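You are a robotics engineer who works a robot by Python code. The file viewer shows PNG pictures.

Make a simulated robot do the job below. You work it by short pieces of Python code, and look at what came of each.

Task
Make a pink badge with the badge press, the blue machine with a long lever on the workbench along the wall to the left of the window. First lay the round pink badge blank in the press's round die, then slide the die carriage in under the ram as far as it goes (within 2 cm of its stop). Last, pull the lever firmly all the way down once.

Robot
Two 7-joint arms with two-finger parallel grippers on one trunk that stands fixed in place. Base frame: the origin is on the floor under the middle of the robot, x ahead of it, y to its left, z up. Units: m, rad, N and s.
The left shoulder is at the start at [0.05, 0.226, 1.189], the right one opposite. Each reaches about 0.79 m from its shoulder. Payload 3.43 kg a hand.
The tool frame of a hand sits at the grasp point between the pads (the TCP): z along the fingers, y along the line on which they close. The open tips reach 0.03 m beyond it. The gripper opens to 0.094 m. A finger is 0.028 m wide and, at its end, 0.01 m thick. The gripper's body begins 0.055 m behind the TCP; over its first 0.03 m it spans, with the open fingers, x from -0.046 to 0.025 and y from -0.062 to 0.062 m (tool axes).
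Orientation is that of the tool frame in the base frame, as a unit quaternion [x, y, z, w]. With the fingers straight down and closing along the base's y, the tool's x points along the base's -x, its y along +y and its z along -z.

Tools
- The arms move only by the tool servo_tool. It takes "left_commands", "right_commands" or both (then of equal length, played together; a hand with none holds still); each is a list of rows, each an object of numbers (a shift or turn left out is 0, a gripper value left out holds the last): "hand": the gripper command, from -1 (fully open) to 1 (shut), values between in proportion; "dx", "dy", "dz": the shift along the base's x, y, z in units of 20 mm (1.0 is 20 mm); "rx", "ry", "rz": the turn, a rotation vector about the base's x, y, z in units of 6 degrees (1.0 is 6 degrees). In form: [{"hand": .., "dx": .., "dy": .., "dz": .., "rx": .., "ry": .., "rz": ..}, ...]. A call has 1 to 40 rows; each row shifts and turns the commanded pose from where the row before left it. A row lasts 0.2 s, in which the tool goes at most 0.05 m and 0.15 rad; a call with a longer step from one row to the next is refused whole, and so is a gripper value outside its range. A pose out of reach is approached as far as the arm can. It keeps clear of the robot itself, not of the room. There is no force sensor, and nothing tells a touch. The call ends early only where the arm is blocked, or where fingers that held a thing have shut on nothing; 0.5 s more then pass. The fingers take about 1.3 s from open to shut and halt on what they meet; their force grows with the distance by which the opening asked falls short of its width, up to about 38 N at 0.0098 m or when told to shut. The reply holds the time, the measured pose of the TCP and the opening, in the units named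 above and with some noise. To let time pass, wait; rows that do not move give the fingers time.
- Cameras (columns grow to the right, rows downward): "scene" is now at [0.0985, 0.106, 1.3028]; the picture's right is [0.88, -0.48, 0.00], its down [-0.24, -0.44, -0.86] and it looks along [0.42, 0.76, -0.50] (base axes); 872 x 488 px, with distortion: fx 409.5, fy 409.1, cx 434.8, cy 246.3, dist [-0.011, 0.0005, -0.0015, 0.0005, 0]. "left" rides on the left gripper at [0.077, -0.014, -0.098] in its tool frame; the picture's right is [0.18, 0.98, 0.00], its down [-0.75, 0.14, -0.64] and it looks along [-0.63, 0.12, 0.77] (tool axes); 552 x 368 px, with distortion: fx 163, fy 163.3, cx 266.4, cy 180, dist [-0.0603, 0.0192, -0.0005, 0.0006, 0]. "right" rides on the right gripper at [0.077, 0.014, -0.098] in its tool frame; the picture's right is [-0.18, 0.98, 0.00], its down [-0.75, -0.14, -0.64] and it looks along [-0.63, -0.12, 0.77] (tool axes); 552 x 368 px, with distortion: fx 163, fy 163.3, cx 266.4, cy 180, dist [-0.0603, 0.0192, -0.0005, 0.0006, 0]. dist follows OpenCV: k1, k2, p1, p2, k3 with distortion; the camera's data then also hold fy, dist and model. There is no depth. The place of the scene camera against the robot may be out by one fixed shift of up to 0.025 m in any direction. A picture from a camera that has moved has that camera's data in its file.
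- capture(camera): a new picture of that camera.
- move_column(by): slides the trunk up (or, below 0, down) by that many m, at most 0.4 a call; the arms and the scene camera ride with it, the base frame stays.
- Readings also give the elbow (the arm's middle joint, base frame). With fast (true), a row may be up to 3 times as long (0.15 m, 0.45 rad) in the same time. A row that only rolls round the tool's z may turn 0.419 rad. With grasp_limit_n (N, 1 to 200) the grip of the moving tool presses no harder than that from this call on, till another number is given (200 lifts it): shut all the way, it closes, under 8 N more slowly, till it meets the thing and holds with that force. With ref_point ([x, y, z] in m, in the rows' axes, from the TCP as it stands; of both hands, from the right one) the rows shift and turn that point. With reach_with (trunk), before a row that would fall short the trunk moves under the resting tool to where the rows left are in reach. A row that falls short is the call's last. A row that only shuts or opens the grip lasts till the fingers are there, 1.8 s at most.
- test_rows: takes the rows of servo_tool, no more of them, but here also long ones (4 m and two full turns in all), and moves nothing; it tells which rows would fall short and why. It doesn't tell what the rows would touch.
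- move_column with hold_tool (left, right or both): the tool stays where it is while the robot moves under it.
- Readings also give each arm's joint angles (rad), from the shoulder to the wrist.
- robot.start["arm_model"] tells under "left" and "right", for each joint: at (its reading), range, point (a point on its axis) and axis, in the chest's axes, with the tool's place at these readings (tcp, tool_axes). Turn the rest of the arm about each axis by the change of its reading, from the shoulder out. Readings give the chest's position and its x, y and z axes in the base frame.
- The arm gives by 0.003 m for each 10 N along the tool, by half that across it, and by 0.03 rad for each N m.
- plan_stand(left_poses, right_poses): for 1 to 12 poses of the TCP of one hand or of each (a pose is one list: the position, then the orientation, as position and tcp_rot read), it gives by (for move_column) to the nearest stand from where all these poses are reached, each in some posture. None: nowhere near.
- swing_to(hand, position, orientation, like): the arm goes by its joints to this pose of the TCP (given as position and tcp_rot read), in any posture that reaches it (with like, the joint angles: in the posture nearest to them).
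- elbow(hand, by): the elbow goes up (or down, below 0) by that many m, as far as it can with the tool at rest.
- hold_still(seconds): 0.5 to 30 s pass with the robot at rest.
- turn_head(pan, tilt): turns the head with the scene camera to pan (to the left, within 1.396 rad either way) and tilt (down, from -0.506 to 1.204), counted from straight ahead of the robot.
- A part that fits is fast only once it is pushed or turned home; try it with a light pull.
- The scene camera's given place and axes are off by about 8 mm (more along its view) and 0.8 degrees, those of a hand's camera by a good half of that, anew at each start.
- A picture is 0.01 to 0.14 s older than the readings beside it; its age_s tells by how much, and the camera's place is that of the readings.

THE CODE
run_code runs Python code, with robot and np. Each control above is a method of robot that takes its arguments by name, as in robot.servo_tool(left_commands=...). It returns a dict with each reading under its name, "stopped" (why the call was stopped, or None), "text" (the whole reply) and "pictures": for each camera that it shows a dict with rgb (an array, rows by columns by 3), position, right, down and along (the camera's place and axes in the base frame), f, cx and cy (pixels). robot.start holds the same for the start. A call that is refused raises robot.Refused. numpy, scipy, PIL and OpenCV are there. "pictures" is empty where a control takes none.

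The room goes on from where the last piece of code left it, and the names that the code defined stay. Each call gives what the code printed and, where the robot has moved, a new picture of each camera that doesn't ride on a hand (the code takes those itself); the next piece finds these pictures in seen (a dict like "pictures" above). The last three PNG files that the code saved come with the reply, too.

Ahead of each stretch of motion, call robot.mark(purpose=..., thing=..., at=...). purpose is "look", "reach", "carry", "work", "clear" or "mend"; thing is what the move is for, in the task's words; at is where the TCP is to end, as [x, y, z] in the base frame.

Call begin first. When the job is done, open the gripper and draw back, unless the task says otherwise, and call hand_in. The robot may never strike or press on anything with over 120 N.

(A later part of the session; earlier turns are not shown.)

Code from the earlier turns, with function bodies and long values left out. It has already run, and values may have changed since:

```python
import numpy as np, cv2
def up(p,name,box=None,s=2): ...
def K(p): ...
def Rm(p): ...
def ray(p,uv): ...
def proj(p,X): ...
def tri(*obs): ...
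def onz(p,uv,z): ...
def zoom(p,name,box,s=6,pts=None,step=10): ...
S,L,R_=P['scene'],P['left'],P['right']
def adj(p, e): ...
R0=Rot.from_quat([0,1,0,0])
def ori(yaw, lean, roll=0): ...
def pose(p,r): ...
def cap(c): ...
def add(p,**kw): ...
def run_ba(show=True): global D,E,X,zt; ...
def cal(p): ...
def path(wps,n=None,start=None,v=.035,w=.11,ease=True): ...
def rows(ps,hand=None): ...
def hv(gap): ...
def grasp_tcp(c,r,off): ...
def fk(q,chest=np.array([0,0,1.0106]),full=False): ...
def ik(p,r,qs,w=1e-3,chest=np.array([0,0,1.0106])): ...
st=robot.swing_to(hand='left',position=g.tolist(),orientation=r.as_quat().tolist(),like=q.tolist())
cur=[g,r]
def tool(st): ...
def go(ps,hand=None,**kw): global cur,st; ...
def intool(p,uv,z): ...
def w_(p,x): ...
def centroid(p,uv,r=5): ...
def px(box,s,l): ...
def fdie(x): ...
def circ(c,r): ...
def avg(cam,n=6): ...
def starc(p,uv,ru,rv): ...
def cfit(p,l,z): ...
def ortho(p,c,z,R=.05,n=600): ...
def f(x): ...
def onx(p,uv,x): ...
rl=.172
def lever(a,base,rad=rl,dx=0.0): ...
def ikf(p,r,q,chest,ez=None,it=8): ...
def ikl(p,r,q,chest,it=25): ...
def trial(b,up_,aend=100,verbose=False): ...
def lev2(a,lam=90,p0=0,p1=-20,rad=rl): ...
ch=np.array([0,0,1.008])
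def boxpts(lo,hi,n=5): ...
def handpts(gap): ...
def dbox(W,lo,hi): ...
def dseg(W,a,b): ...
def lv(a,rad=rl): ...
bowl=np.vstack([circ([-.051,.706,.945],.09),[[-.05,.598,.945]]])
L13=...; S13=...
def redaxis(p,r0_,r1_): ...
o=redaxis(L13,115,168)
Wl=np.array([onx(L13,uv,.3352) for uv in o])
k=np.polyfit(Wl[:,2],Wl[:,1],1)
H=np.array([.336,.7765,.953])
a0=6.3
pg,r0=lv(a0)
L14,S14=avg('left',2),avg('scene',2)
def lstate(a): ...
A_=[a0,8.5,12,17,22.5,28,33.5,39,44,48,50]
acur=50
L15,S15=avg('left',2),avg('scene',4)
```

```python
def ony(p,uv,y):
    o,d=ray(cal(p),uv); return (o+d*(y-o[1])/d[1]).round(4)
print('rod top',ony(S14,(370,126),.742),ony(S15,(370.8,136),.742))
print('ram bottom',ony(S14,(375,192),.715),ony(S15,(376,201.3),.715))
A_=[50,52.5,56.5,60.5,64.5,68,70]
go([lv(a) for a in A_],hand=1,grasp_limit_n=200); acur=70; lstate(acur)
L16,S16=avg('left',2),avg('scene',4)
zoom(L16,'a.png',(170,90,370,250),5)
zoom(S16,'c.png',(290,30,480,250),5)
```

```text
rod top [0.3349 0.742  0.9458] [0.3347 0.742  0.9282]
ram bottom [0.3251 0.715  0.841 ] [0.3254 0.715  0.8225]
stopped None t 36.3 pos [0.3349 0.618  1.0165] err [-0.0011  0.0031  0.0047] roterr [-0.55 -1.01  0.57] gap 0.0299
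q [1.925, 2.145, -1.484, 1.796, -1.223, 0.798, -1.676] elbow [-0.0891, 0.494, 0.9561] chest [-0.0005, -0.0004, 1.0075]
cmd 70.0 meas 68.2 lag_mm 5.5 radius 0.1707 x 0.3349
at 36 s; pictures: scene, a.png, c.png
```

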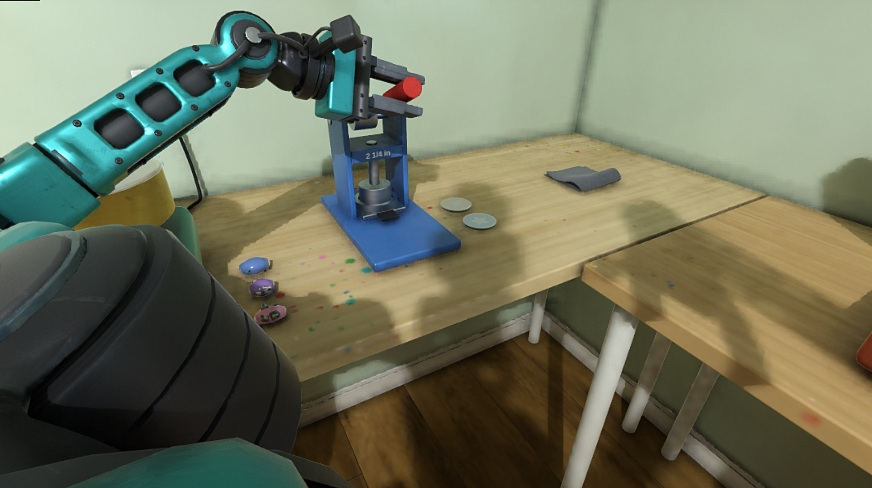

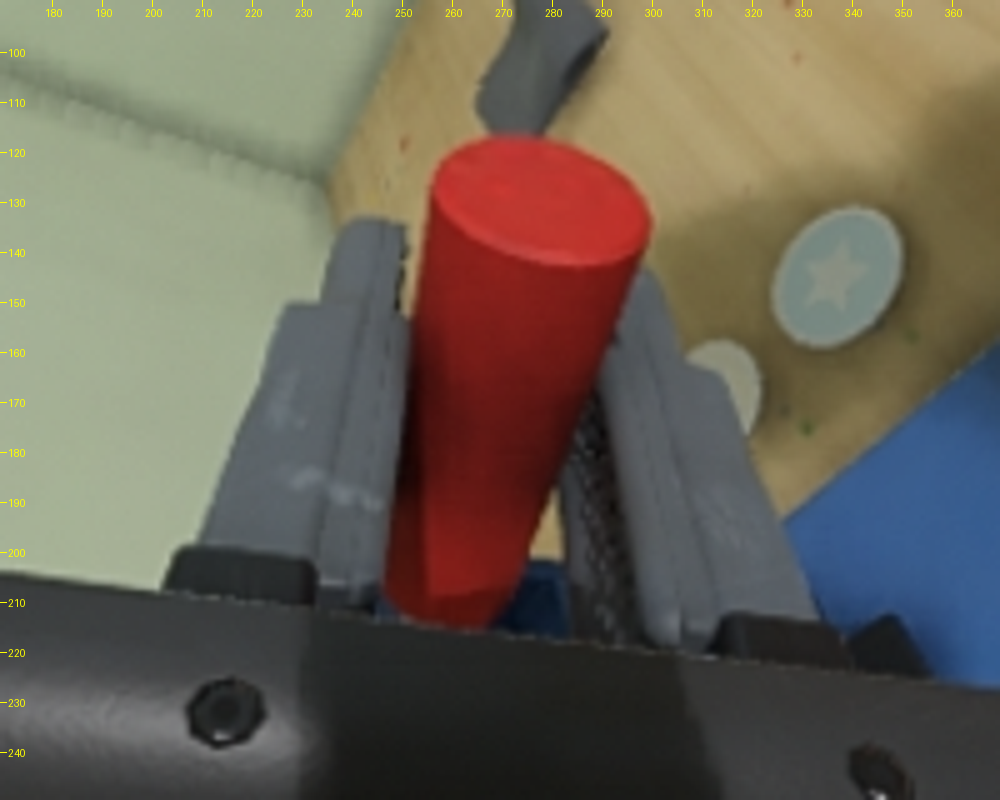

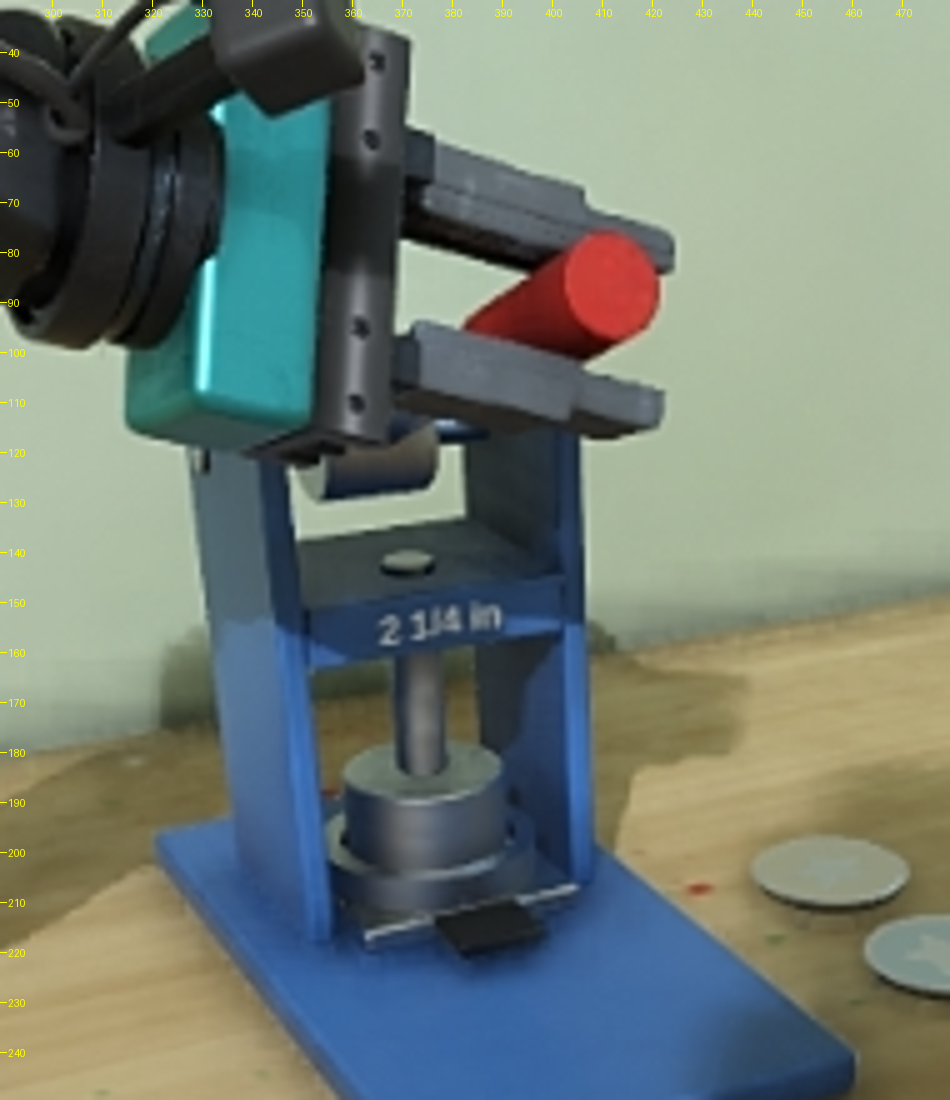

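```python
am_prev=68.2
for i in range(8):
    a=acur+2.0
    go([lv(acur),lv(a)]); acur=a; m=lstate(a)
    lag=np.radians(a-m)*rl
    if st['stopped'] or lag>.0095 or m-am_prev<.7: am_prev=m; break
    am_prev=m
L17,S17=avg('left',2),avg('scene',4)
zoom(L17,'a.png',(170,90,370,250),5)
zoom(S17,'c.png',(290,30,480,250),5)
```

```text
stopped None t 36.9 pos [0.3331 0.6164 1.0121] err [-0.0029  0.0035  0.0059] roterr [-0.71 -0.99  0.66] gap 0.0299
q [1.923, 2.157, -1.499, 1.817, -1.243, 0.771, -1.691] elbow [-0.0946, 0.4941, 0.9541] chest [-0.0005, -0.0004, 1.0075]
cmd 72.0 meas 69.7 lag_mm 6.8 radius 0.1707 x 0.3331
stopped None t 37.5 pos [0.3333 0.6137 1.0066] err [-0.0027  0.0025  0.0062] roterr [-0.83 -1.02  0.7 ] gap 0.0299
q [1.92, 2.169, -1.515, 1.838, -1.26, 0.747, -1.709] elbow [-0.0966, 0.4878, 0.9543] chest [-0.0004, -0.0004, 1.0075]
cmd 74.0 meas 71.8 lag_mm 6.7 radius 0.1714 x 0.3333
stopped None t 38.1 pos [0.3341 0.6127 1.0031] err [-0.0019  0.0031  0.0085] roterr [-1.44 -1.11  0.88] gap 0.0298
q [1.916, 2.176, -1.525, 1.85, -1.276, 0.724, -1.721] elbow [-0.0996, 0.4883, 0.9559] chest [-0.0007, -0.0014, 1.0069]
cmd 76.0 meas 73.0 lag_mm 9.0 radius 0.1713 x 0.3341
stopped None t 38.6 pos [0.334  0.6128 1.0027] err [-0.002   0.0045  0.0139] roterr [-1.77 -1.79  1.59] gap 0.0304
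q [1.911, 2.183, -1.532, 1.864, -1.297, 0.695, -1.724] elbow [-0.1006, 0.4868, 0.9547] chest [-0.001, -0.0019, 1.007]
cmd 78.0 meas 73.1 lag_mm 14.7 radius 0.1711 x 0.3340
at 39 s; pictures: scene, a.png, c.png
```

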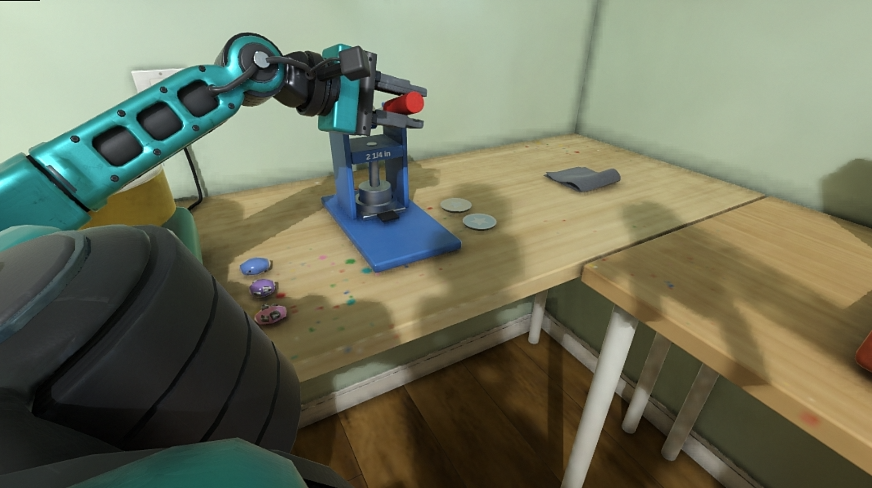

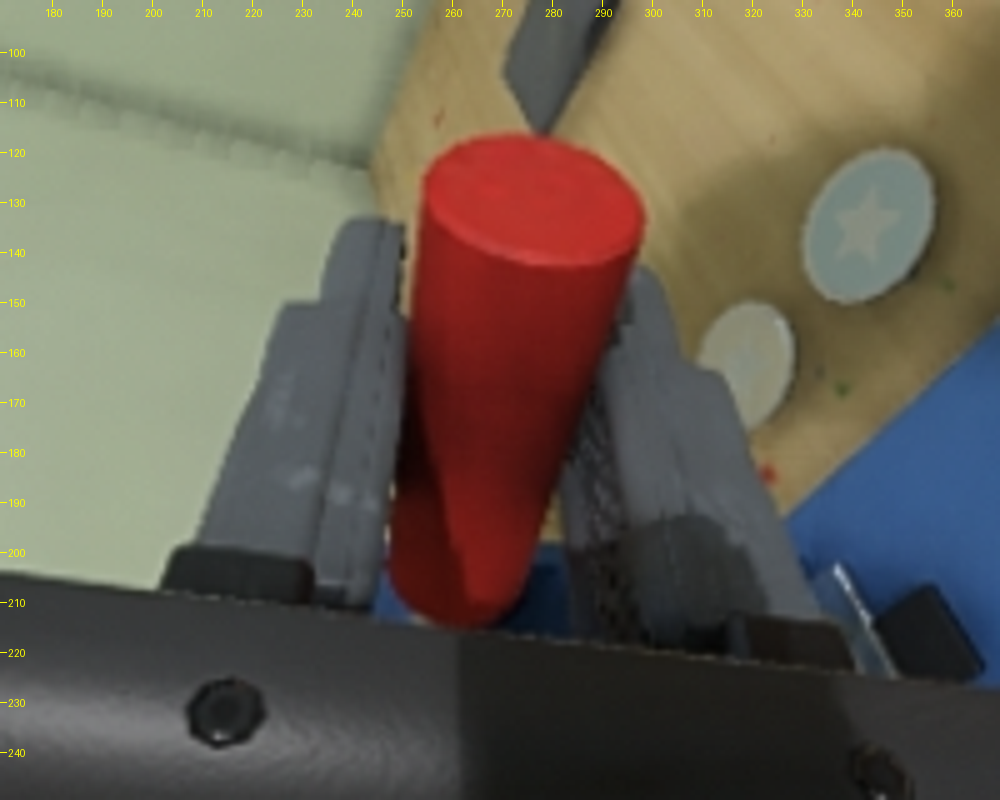

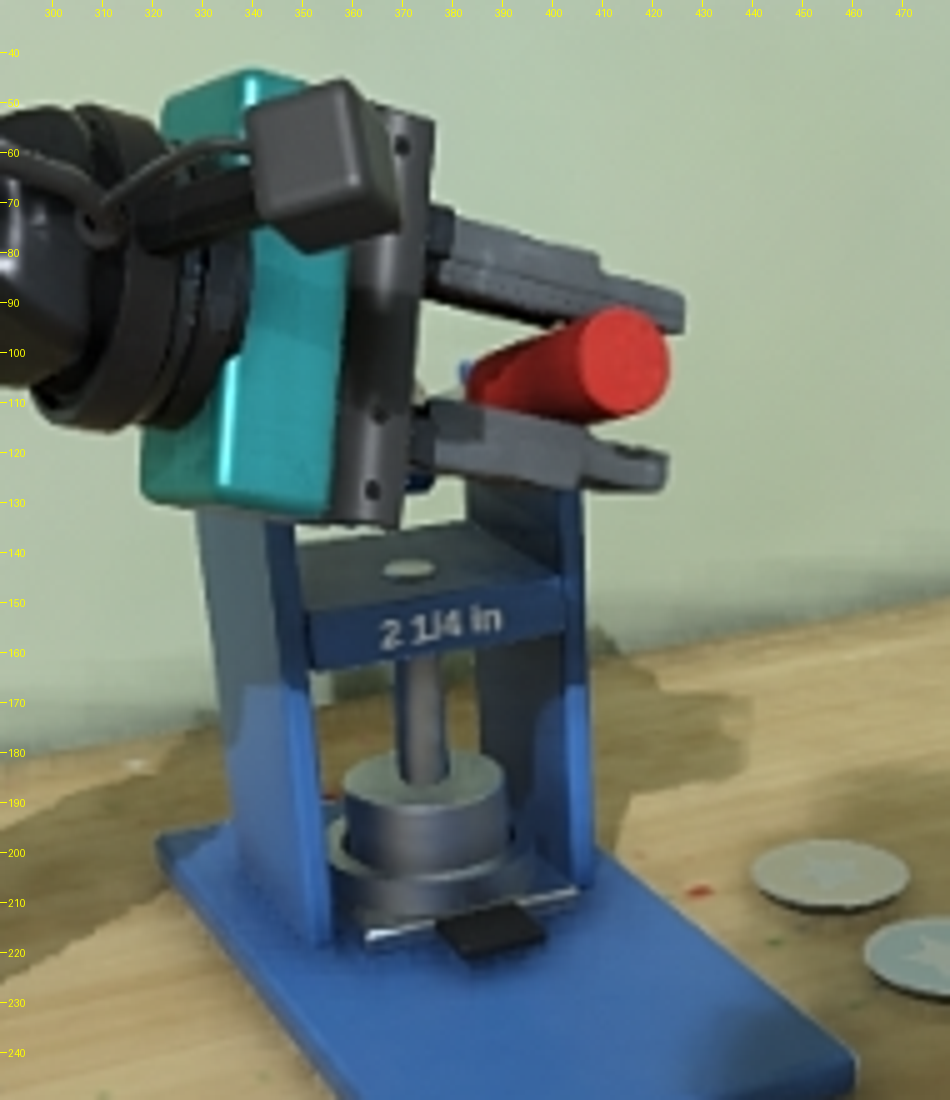

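```python
print('rod top',ony(S17,(371.2,143.2),.742))
tang=np.array([0,-np.cos(np.radians(73)),-np.sin(np.radians(73))])
g=(cur[0]+.004*tang,lv(76)[1])
go([tuple(cur),g,g,g]); lstate(79.3)
L18,S18=avg('left',2),avg('scene',4)
zoom(S18,'c.png',(290,30,480,250),5)
```

```text
rod top [0.3342 0.742  0.9174]
stopped None t 39.2 pos [0.3341 0.6126 1.0026] err [-0.0019  0.0055  0.0177] roterr [-0.56 -1.76  1.46] gap 0.03
q [1.909, 2.183, -1.532, 1.861, -1.286, 0.696, -1.721] elbow [-0.0981, 0.484, 0.9533] chest [-0.0, -0.0007, 1.0072]
cmd 79.3 meas 73.2 lag_mm 18.4 radius 0.1712 x 0.3341
at 39 s; pictures: scene, c.png
```

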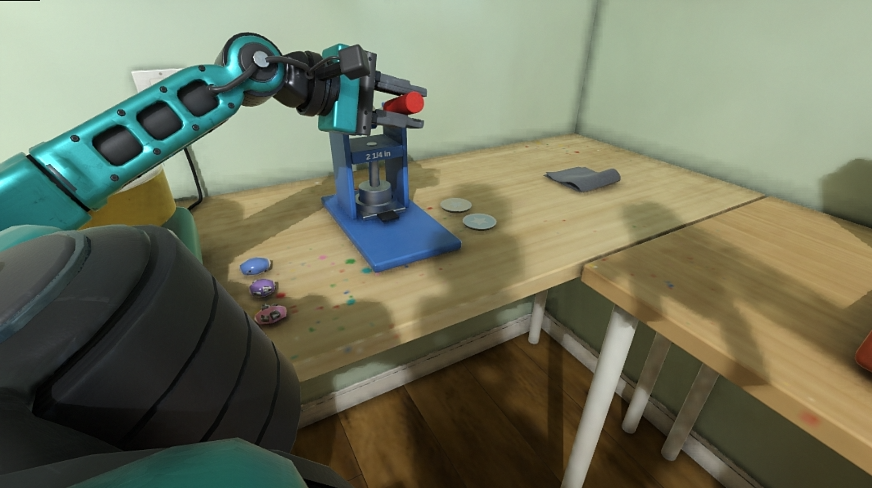

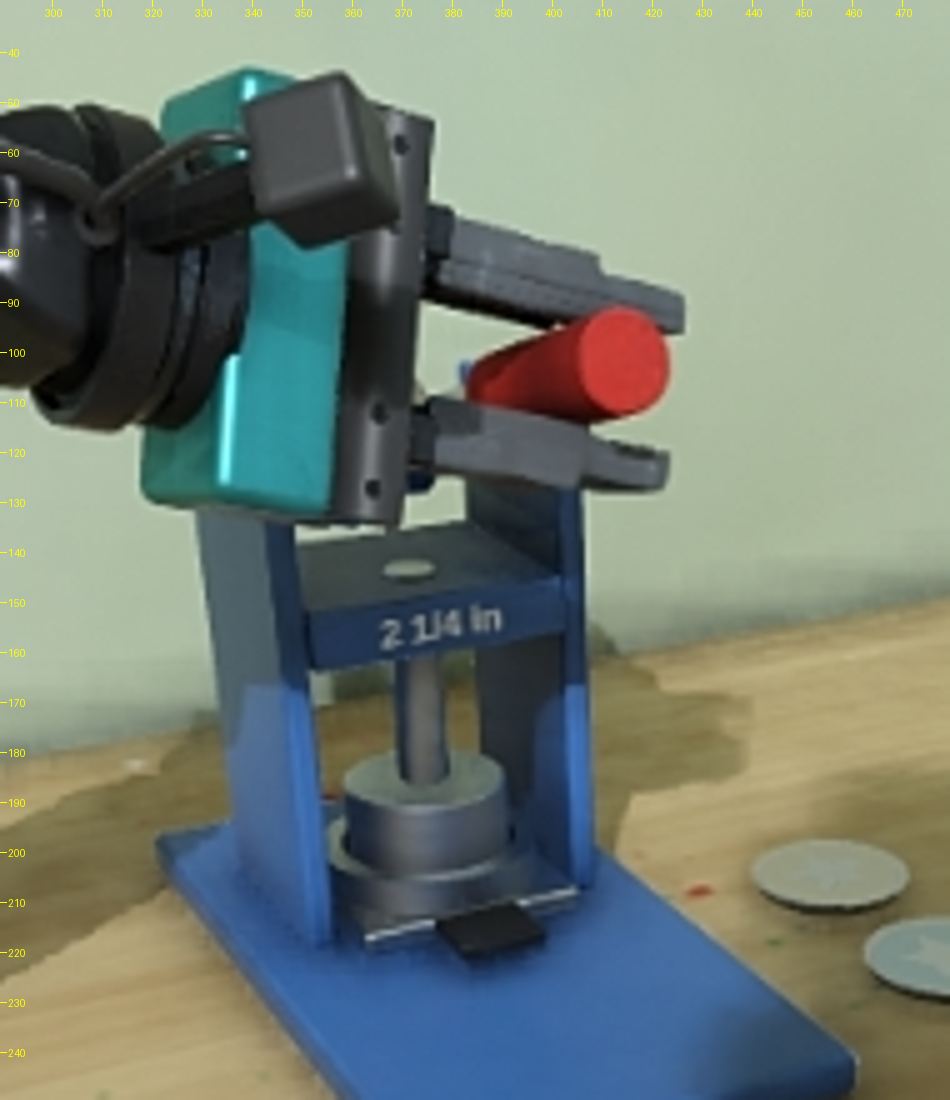

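```python
print(st['text'])
recs=[(lv(50),[1.913,2.005,-1.337,1.527,-1.058,1.007,-1.496],[-.0003,0,1.0079]),(lv(74),[1.92,2.169,-1.515,1.838,-1.26,.747,-1.709],[-.0004,-.0004,1.0075]),(lv(76),[1.916,2.176,-1.525,1.85,-1.276,.724,-1.721],[-.0007,-.0014,1.0069]),
(lv(78),[1.911,2.183,-1.532,1.864,-1.297,.695,-1.724],[-.001,-.0019,1.007]),(tuple(cur),st['left_joint angles'],st['chest position'])]
for (p_,r_),q,c in recs:
    q=np.array(q);c=np.array(c); a,b,J,A=fk(q,c,True); qa,e,_=ikf(p_,r_,q,c)
    print((a-p_).round(4),np.degrees(cv2.Rodrigues(b@r_.as_matrix().T)[0].ravel()).round(2),(q-qa).round(3))
print('torque per N',(np.cross(A,a-J)@(-tang)).round(3))
zoom(L18,'a.png',(170,90,370,250),5)
```

```text
time_s: 39.2
left_position: [0.3341, 0.6126, 1.0026]
left_tcp_rot: [0.649, -0.471, 0.45, -0.393]
left_finger_gap: 0.03
left_joint angles: [1.909, 2.183, -1.532, 1.861, -1.286, 0.696, -1.721]
left_elbow: [-0.0981, 0.484, 0.9533]
right_position: [0.3416, 0.0517, 1.0522]
right_tcp_rot: [0.001, 1.0, 0.001, 0.001]
right_finger_gap: 0.0939
right_joint angles: [2.058, 0.07, -1.346, 1.491, -1.089, 1.838, -1.597]
right_elbow: [0.3195, -0.2293, 1.1534]
left joints allow a turn about the tool's z of: [1.222, -6.283]
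trunk travel left (down, up): [-0.035, 0.232]
chest position: [-0.0, -0.0007, 1.0072]
chest axes: [[1.0, 0.0, 0.0014], [0.0, 1.0, 0.0015], [-0.0014, -0.0015, 1.0]]
head pan, tilt: [1.066, 0.527]
[-0.0021  0.0036  0.0038] [-0.38 -0.72  0.71] [ 0.003  0.001  0.006 -0.007 -0.    -0.005  0.006]
[-0.002   0.0024  0.0057] [-0.87 -0.93  0.75] [ 0.002  0.003  0.011 -0.002  0.002 -0.003  0.019]
[-0.002   0.0028  0.008 ] [-1.35 -1.1   0.97] [ 0.001  0.001  0.018 -0.004  0.003 -0.001  0.03 ]
[-0.0019  0.0038  0.013 ] [-1.88 -1.63  1.44] [-0.001 -0.002  0.029 -0.005 -0.001 -0.002  0.051]
[-0.001   0.0061  0.0166] [-0.67 -1.65  1.45] [-0.002 -0.009  0.039 -0.012 -0.008  0.001  0.04 ]
torque per N [ 0.272 -0.045  0.441 -0.088  0.008 -0.183  0.   ]
at 39 s; pictures: a.png
```

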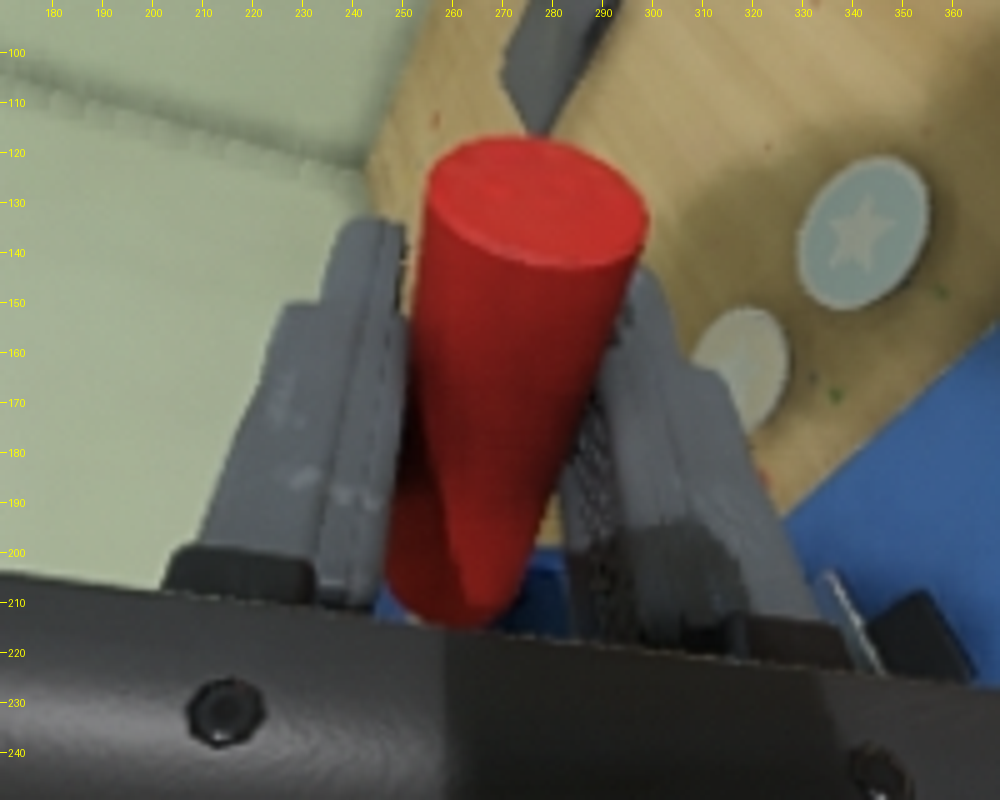

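```python
robot.mark(purpose='work',thing='lever',at=lv(73)[0].round(3).tolist())
go([tuple(cur),lv(76),lv(73)]); acur=73; lstate(73)
```

```text
stopped None t 40.0 pos [0.3337 0.6164 1.0093] err [-0.0023  0.0044  0.006 ] roterr [-0.25 -0.99  0.6 ] gap 0.03
q [1.908, 2.162, -1.501, 1.827, -1.244, 0.752, -1.71] elbow [-0.0953, 0.4888, 0.9585] chest [-0.0009, -0.001, 1.0061]
cmd 73.0 meas 70.6 lag_mm 7.1 radius 0.1697 x 0.3337
at 40 s; pictures: scene
```

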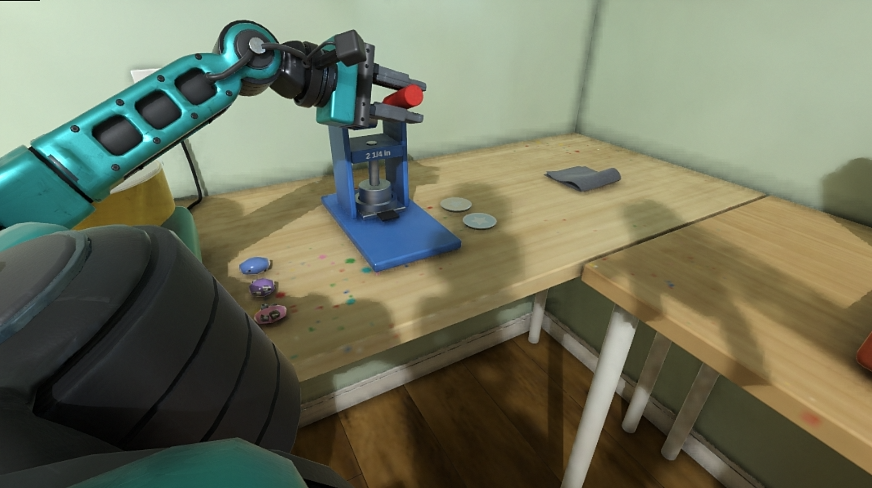

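```python
robot.mark(purpose='work',thing='lever',at=lv(a0)[0].round(3).tolist())
A_=[73,70,65,59,52.5,46,39.5,33,26.5,20,14,9.5,a0+.3]
ps=[lv(a) for a in A_]
t=robot.test_rows(left_commands=rows(ps))['text'];print(t)
if 'every row' in t:
    go(ps,hand=1,grasp_limit_n=25); lstate(a0+.3)
    L19,S19=avg('left',2),avg('scene',6)
    zoom(S19,'c.png',(290,0,480,280),4)
    zoom(S19,'b.png',(345,165,415,230),14,step=5)
```

```text
every row is in reach
stopped None t 42.8 pos [0.3363 0.7573 1.1256] err [0.0003 0.0006 0.0017] roterr [ 0.74 -0.19 -0.27] gap 0.0301
q [1.861, 1.648, -1.009, 0.761, -1.051, 1.288, -1.093] elbow [0.0411, 0.5329, 1.0152] chest [0.0007, 0.0005, 1.0075]
cmd 6.6 meas 6.3 lag_mm 0.8 radius 0.1737 x 0.3363
at 43 s; pictures: scene, c.png, b.png
```

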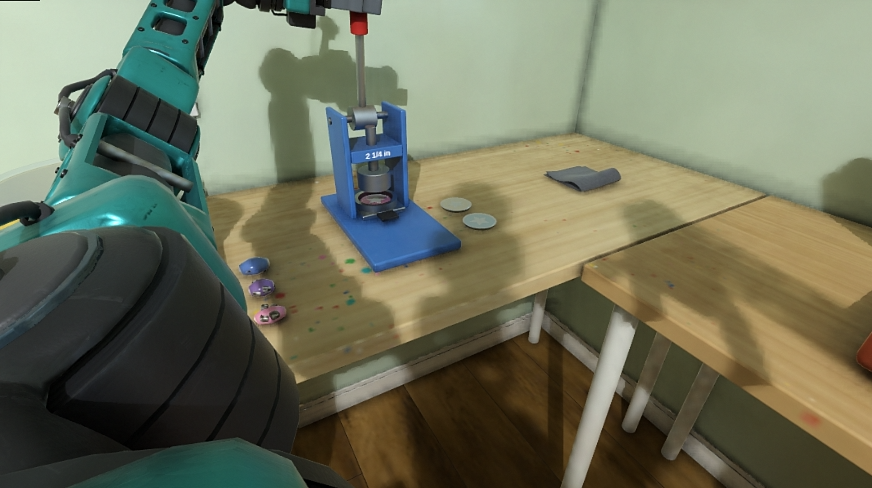

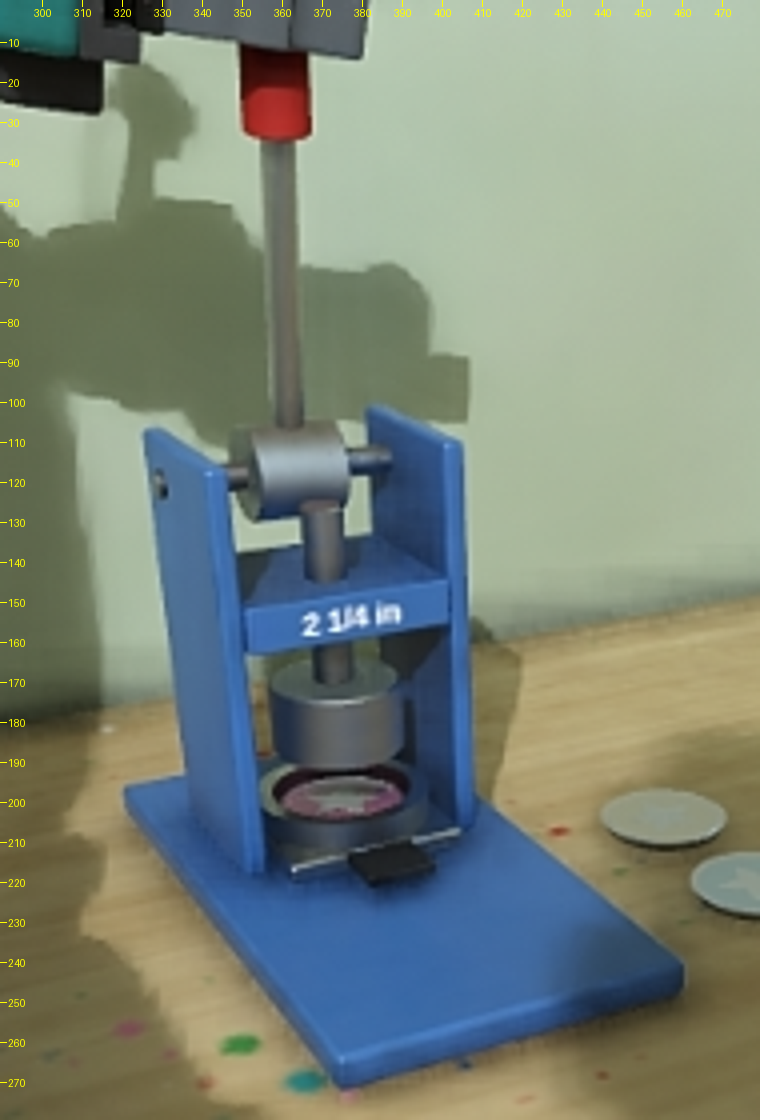

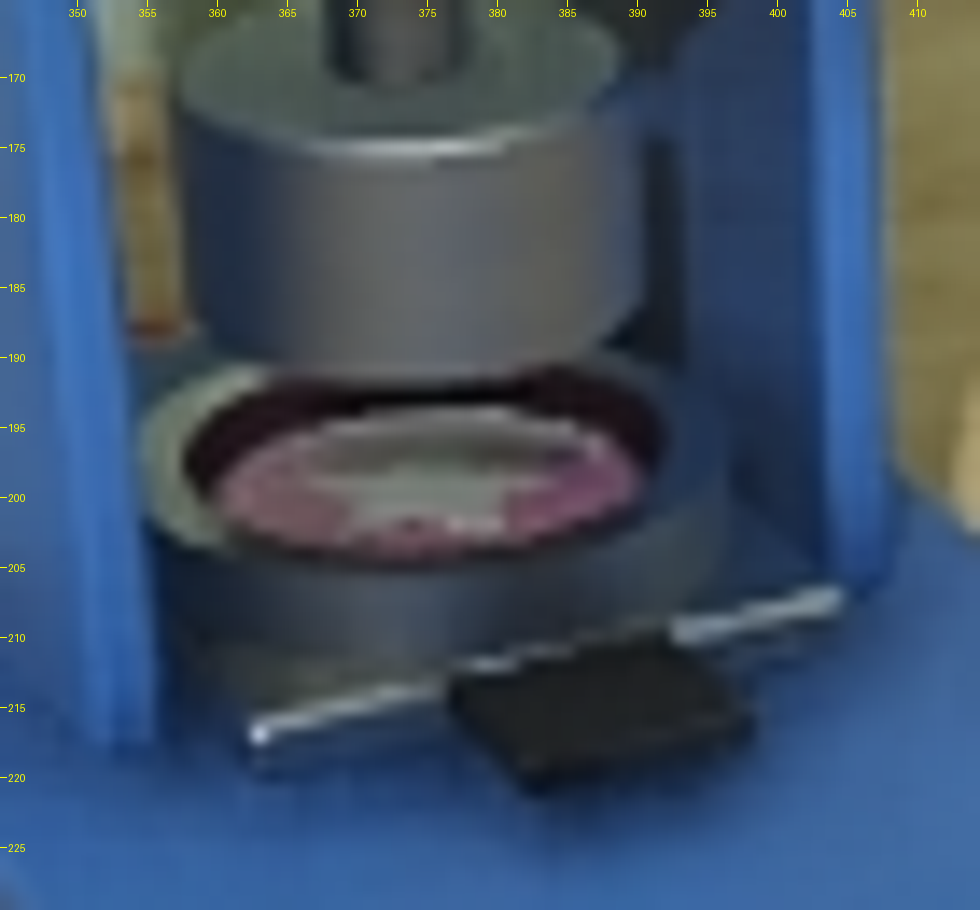

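```python
r_=cur[1]; b=cur[0]-r_.apply([0,0,.07])
end=(np.array([.255,.665,1.15]),r_)
ps=path([(b,r_),end],v=.03)
q=np.array(st['left_joint angles']); dl=[];db=[]
for p_,rr in ps:
    W=p_+rr.apply(handpts(.07)); q,e,J=ikf(p_,rr,q,ch); dl.append(dseg(W,H,lever(a0,R0,.207)[0])-.015); db.append(dseg(bowl,J[3],J[5]))
t=robot.test_rows(left_commands=rows(ps))['text'];print(t,np.round(dl,3),min(db))
if 'every row' in t and min(dl)>.012 and min(db)>.09:
    robot.mark(purpose='clear',thing='lever',at=end[0].tolist())
    go([tuple(cur)]+ps,hand=[hv(.07)]+[-1]*(len(ps)-1))
    L20,S20=avg('left',2),avg('scene',6)
    print('carriage corner',onz(cal(S20),(362.8,217.0),.8063))
    up(L20,'a.png'); zoom(S20,'c.png',(290,0,480,280),4)
```

```text
every row is in reach [0.02  0.02  0.02  0.031 0.036 0.03  0.03  0.037 0.046] 0.088465101042865
at 43 s; pictures: scene
```

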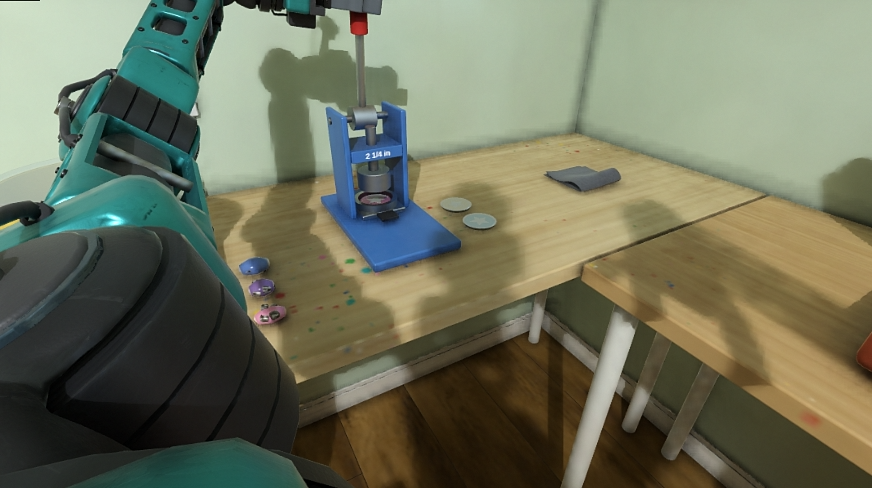

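```python
end=(np.array([.265,.60,1.17]),r_)
ps=path([(b,r_),end],v=.032)
q=np.array(st['left_joint angles']); dl=[];db=[]
for p_,rr in ps:
    W=p_+rr.apply(handpts(.07)); q,e,J=ikf(p_,rr,q,ch); dl.append(dseg(W,H,lever(a0,R0,.207)[0])-.015); db.append(dseg(bowl,J[3],J[5]))
t=robot.test_rows(left_commands=rows(ps))['text'];print(t,np.round(dl,3),min(db),J[3])
if 'every row' in t and min(dl)>.012 and min(db)>.085:
    robot.mark(purpose='clear',thing='lever',at=end[0].tolist())
    go([tuple(cur)]+ps,hand=[hv(.07)]+[-1]*(len(ps)-1))
    L20,S20=avg('left',2),avg('scene',6)
    print('carriage corner',onz(cal(S20),(362.8,217.0),.8063))
    up(L20,'a.png'); zoom(S20,'c.png',(290,0,480,280),4)
```

```text
every row is in reach [0.02  0.02  0.02  0.033 0.034 0.027 0.022 0.025 0.052 0.079 0.094] 0.09051727056324968 [-0.07866129  0.49934469  0.97358828]
stopped None t 46.1 pos [0.2644 0.5994 1.1716] err [-0.0006 -0.0006  0.0016] roterr [ 0.21 -0.04  0.18] gap 0.0938
q [1.976, 2.056, -1.016, 1.681, -1.122, 1.169, -0.478] elbow [-0.0708, 0.5022, 0.9663] chest [0.0007, 0.0003, 1.0071]
carriage corner [0.2943 0.6996 0.8063]
at 46 s; pictures: scene, a.png, c.png
```

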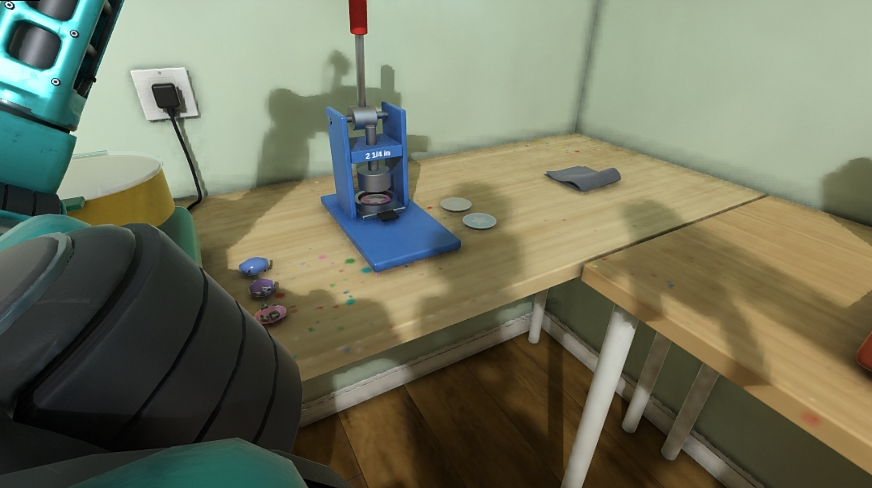

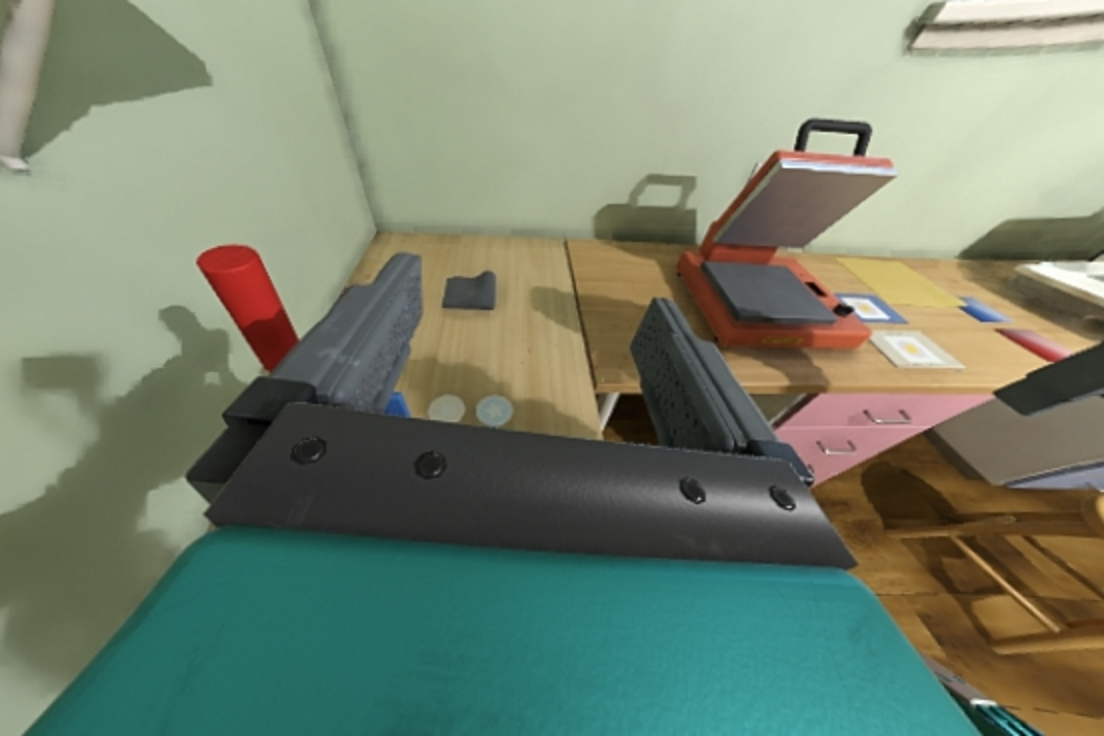

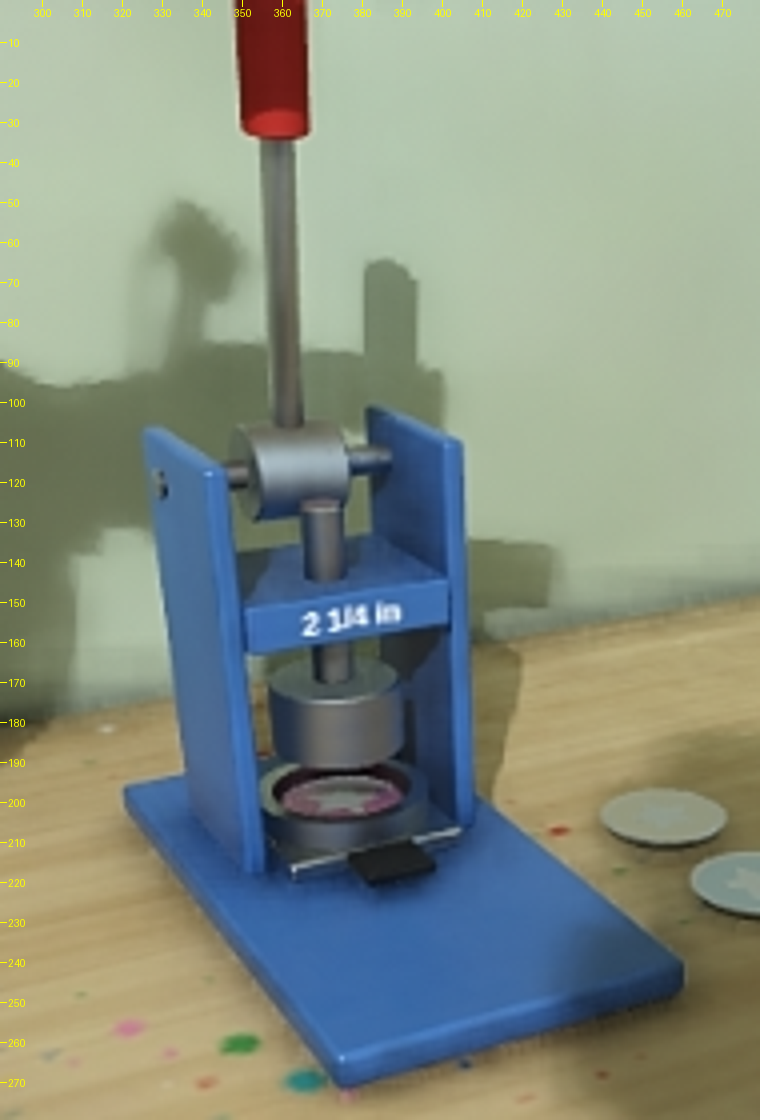

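Request:
hand_in()

```text
Handed in.
```

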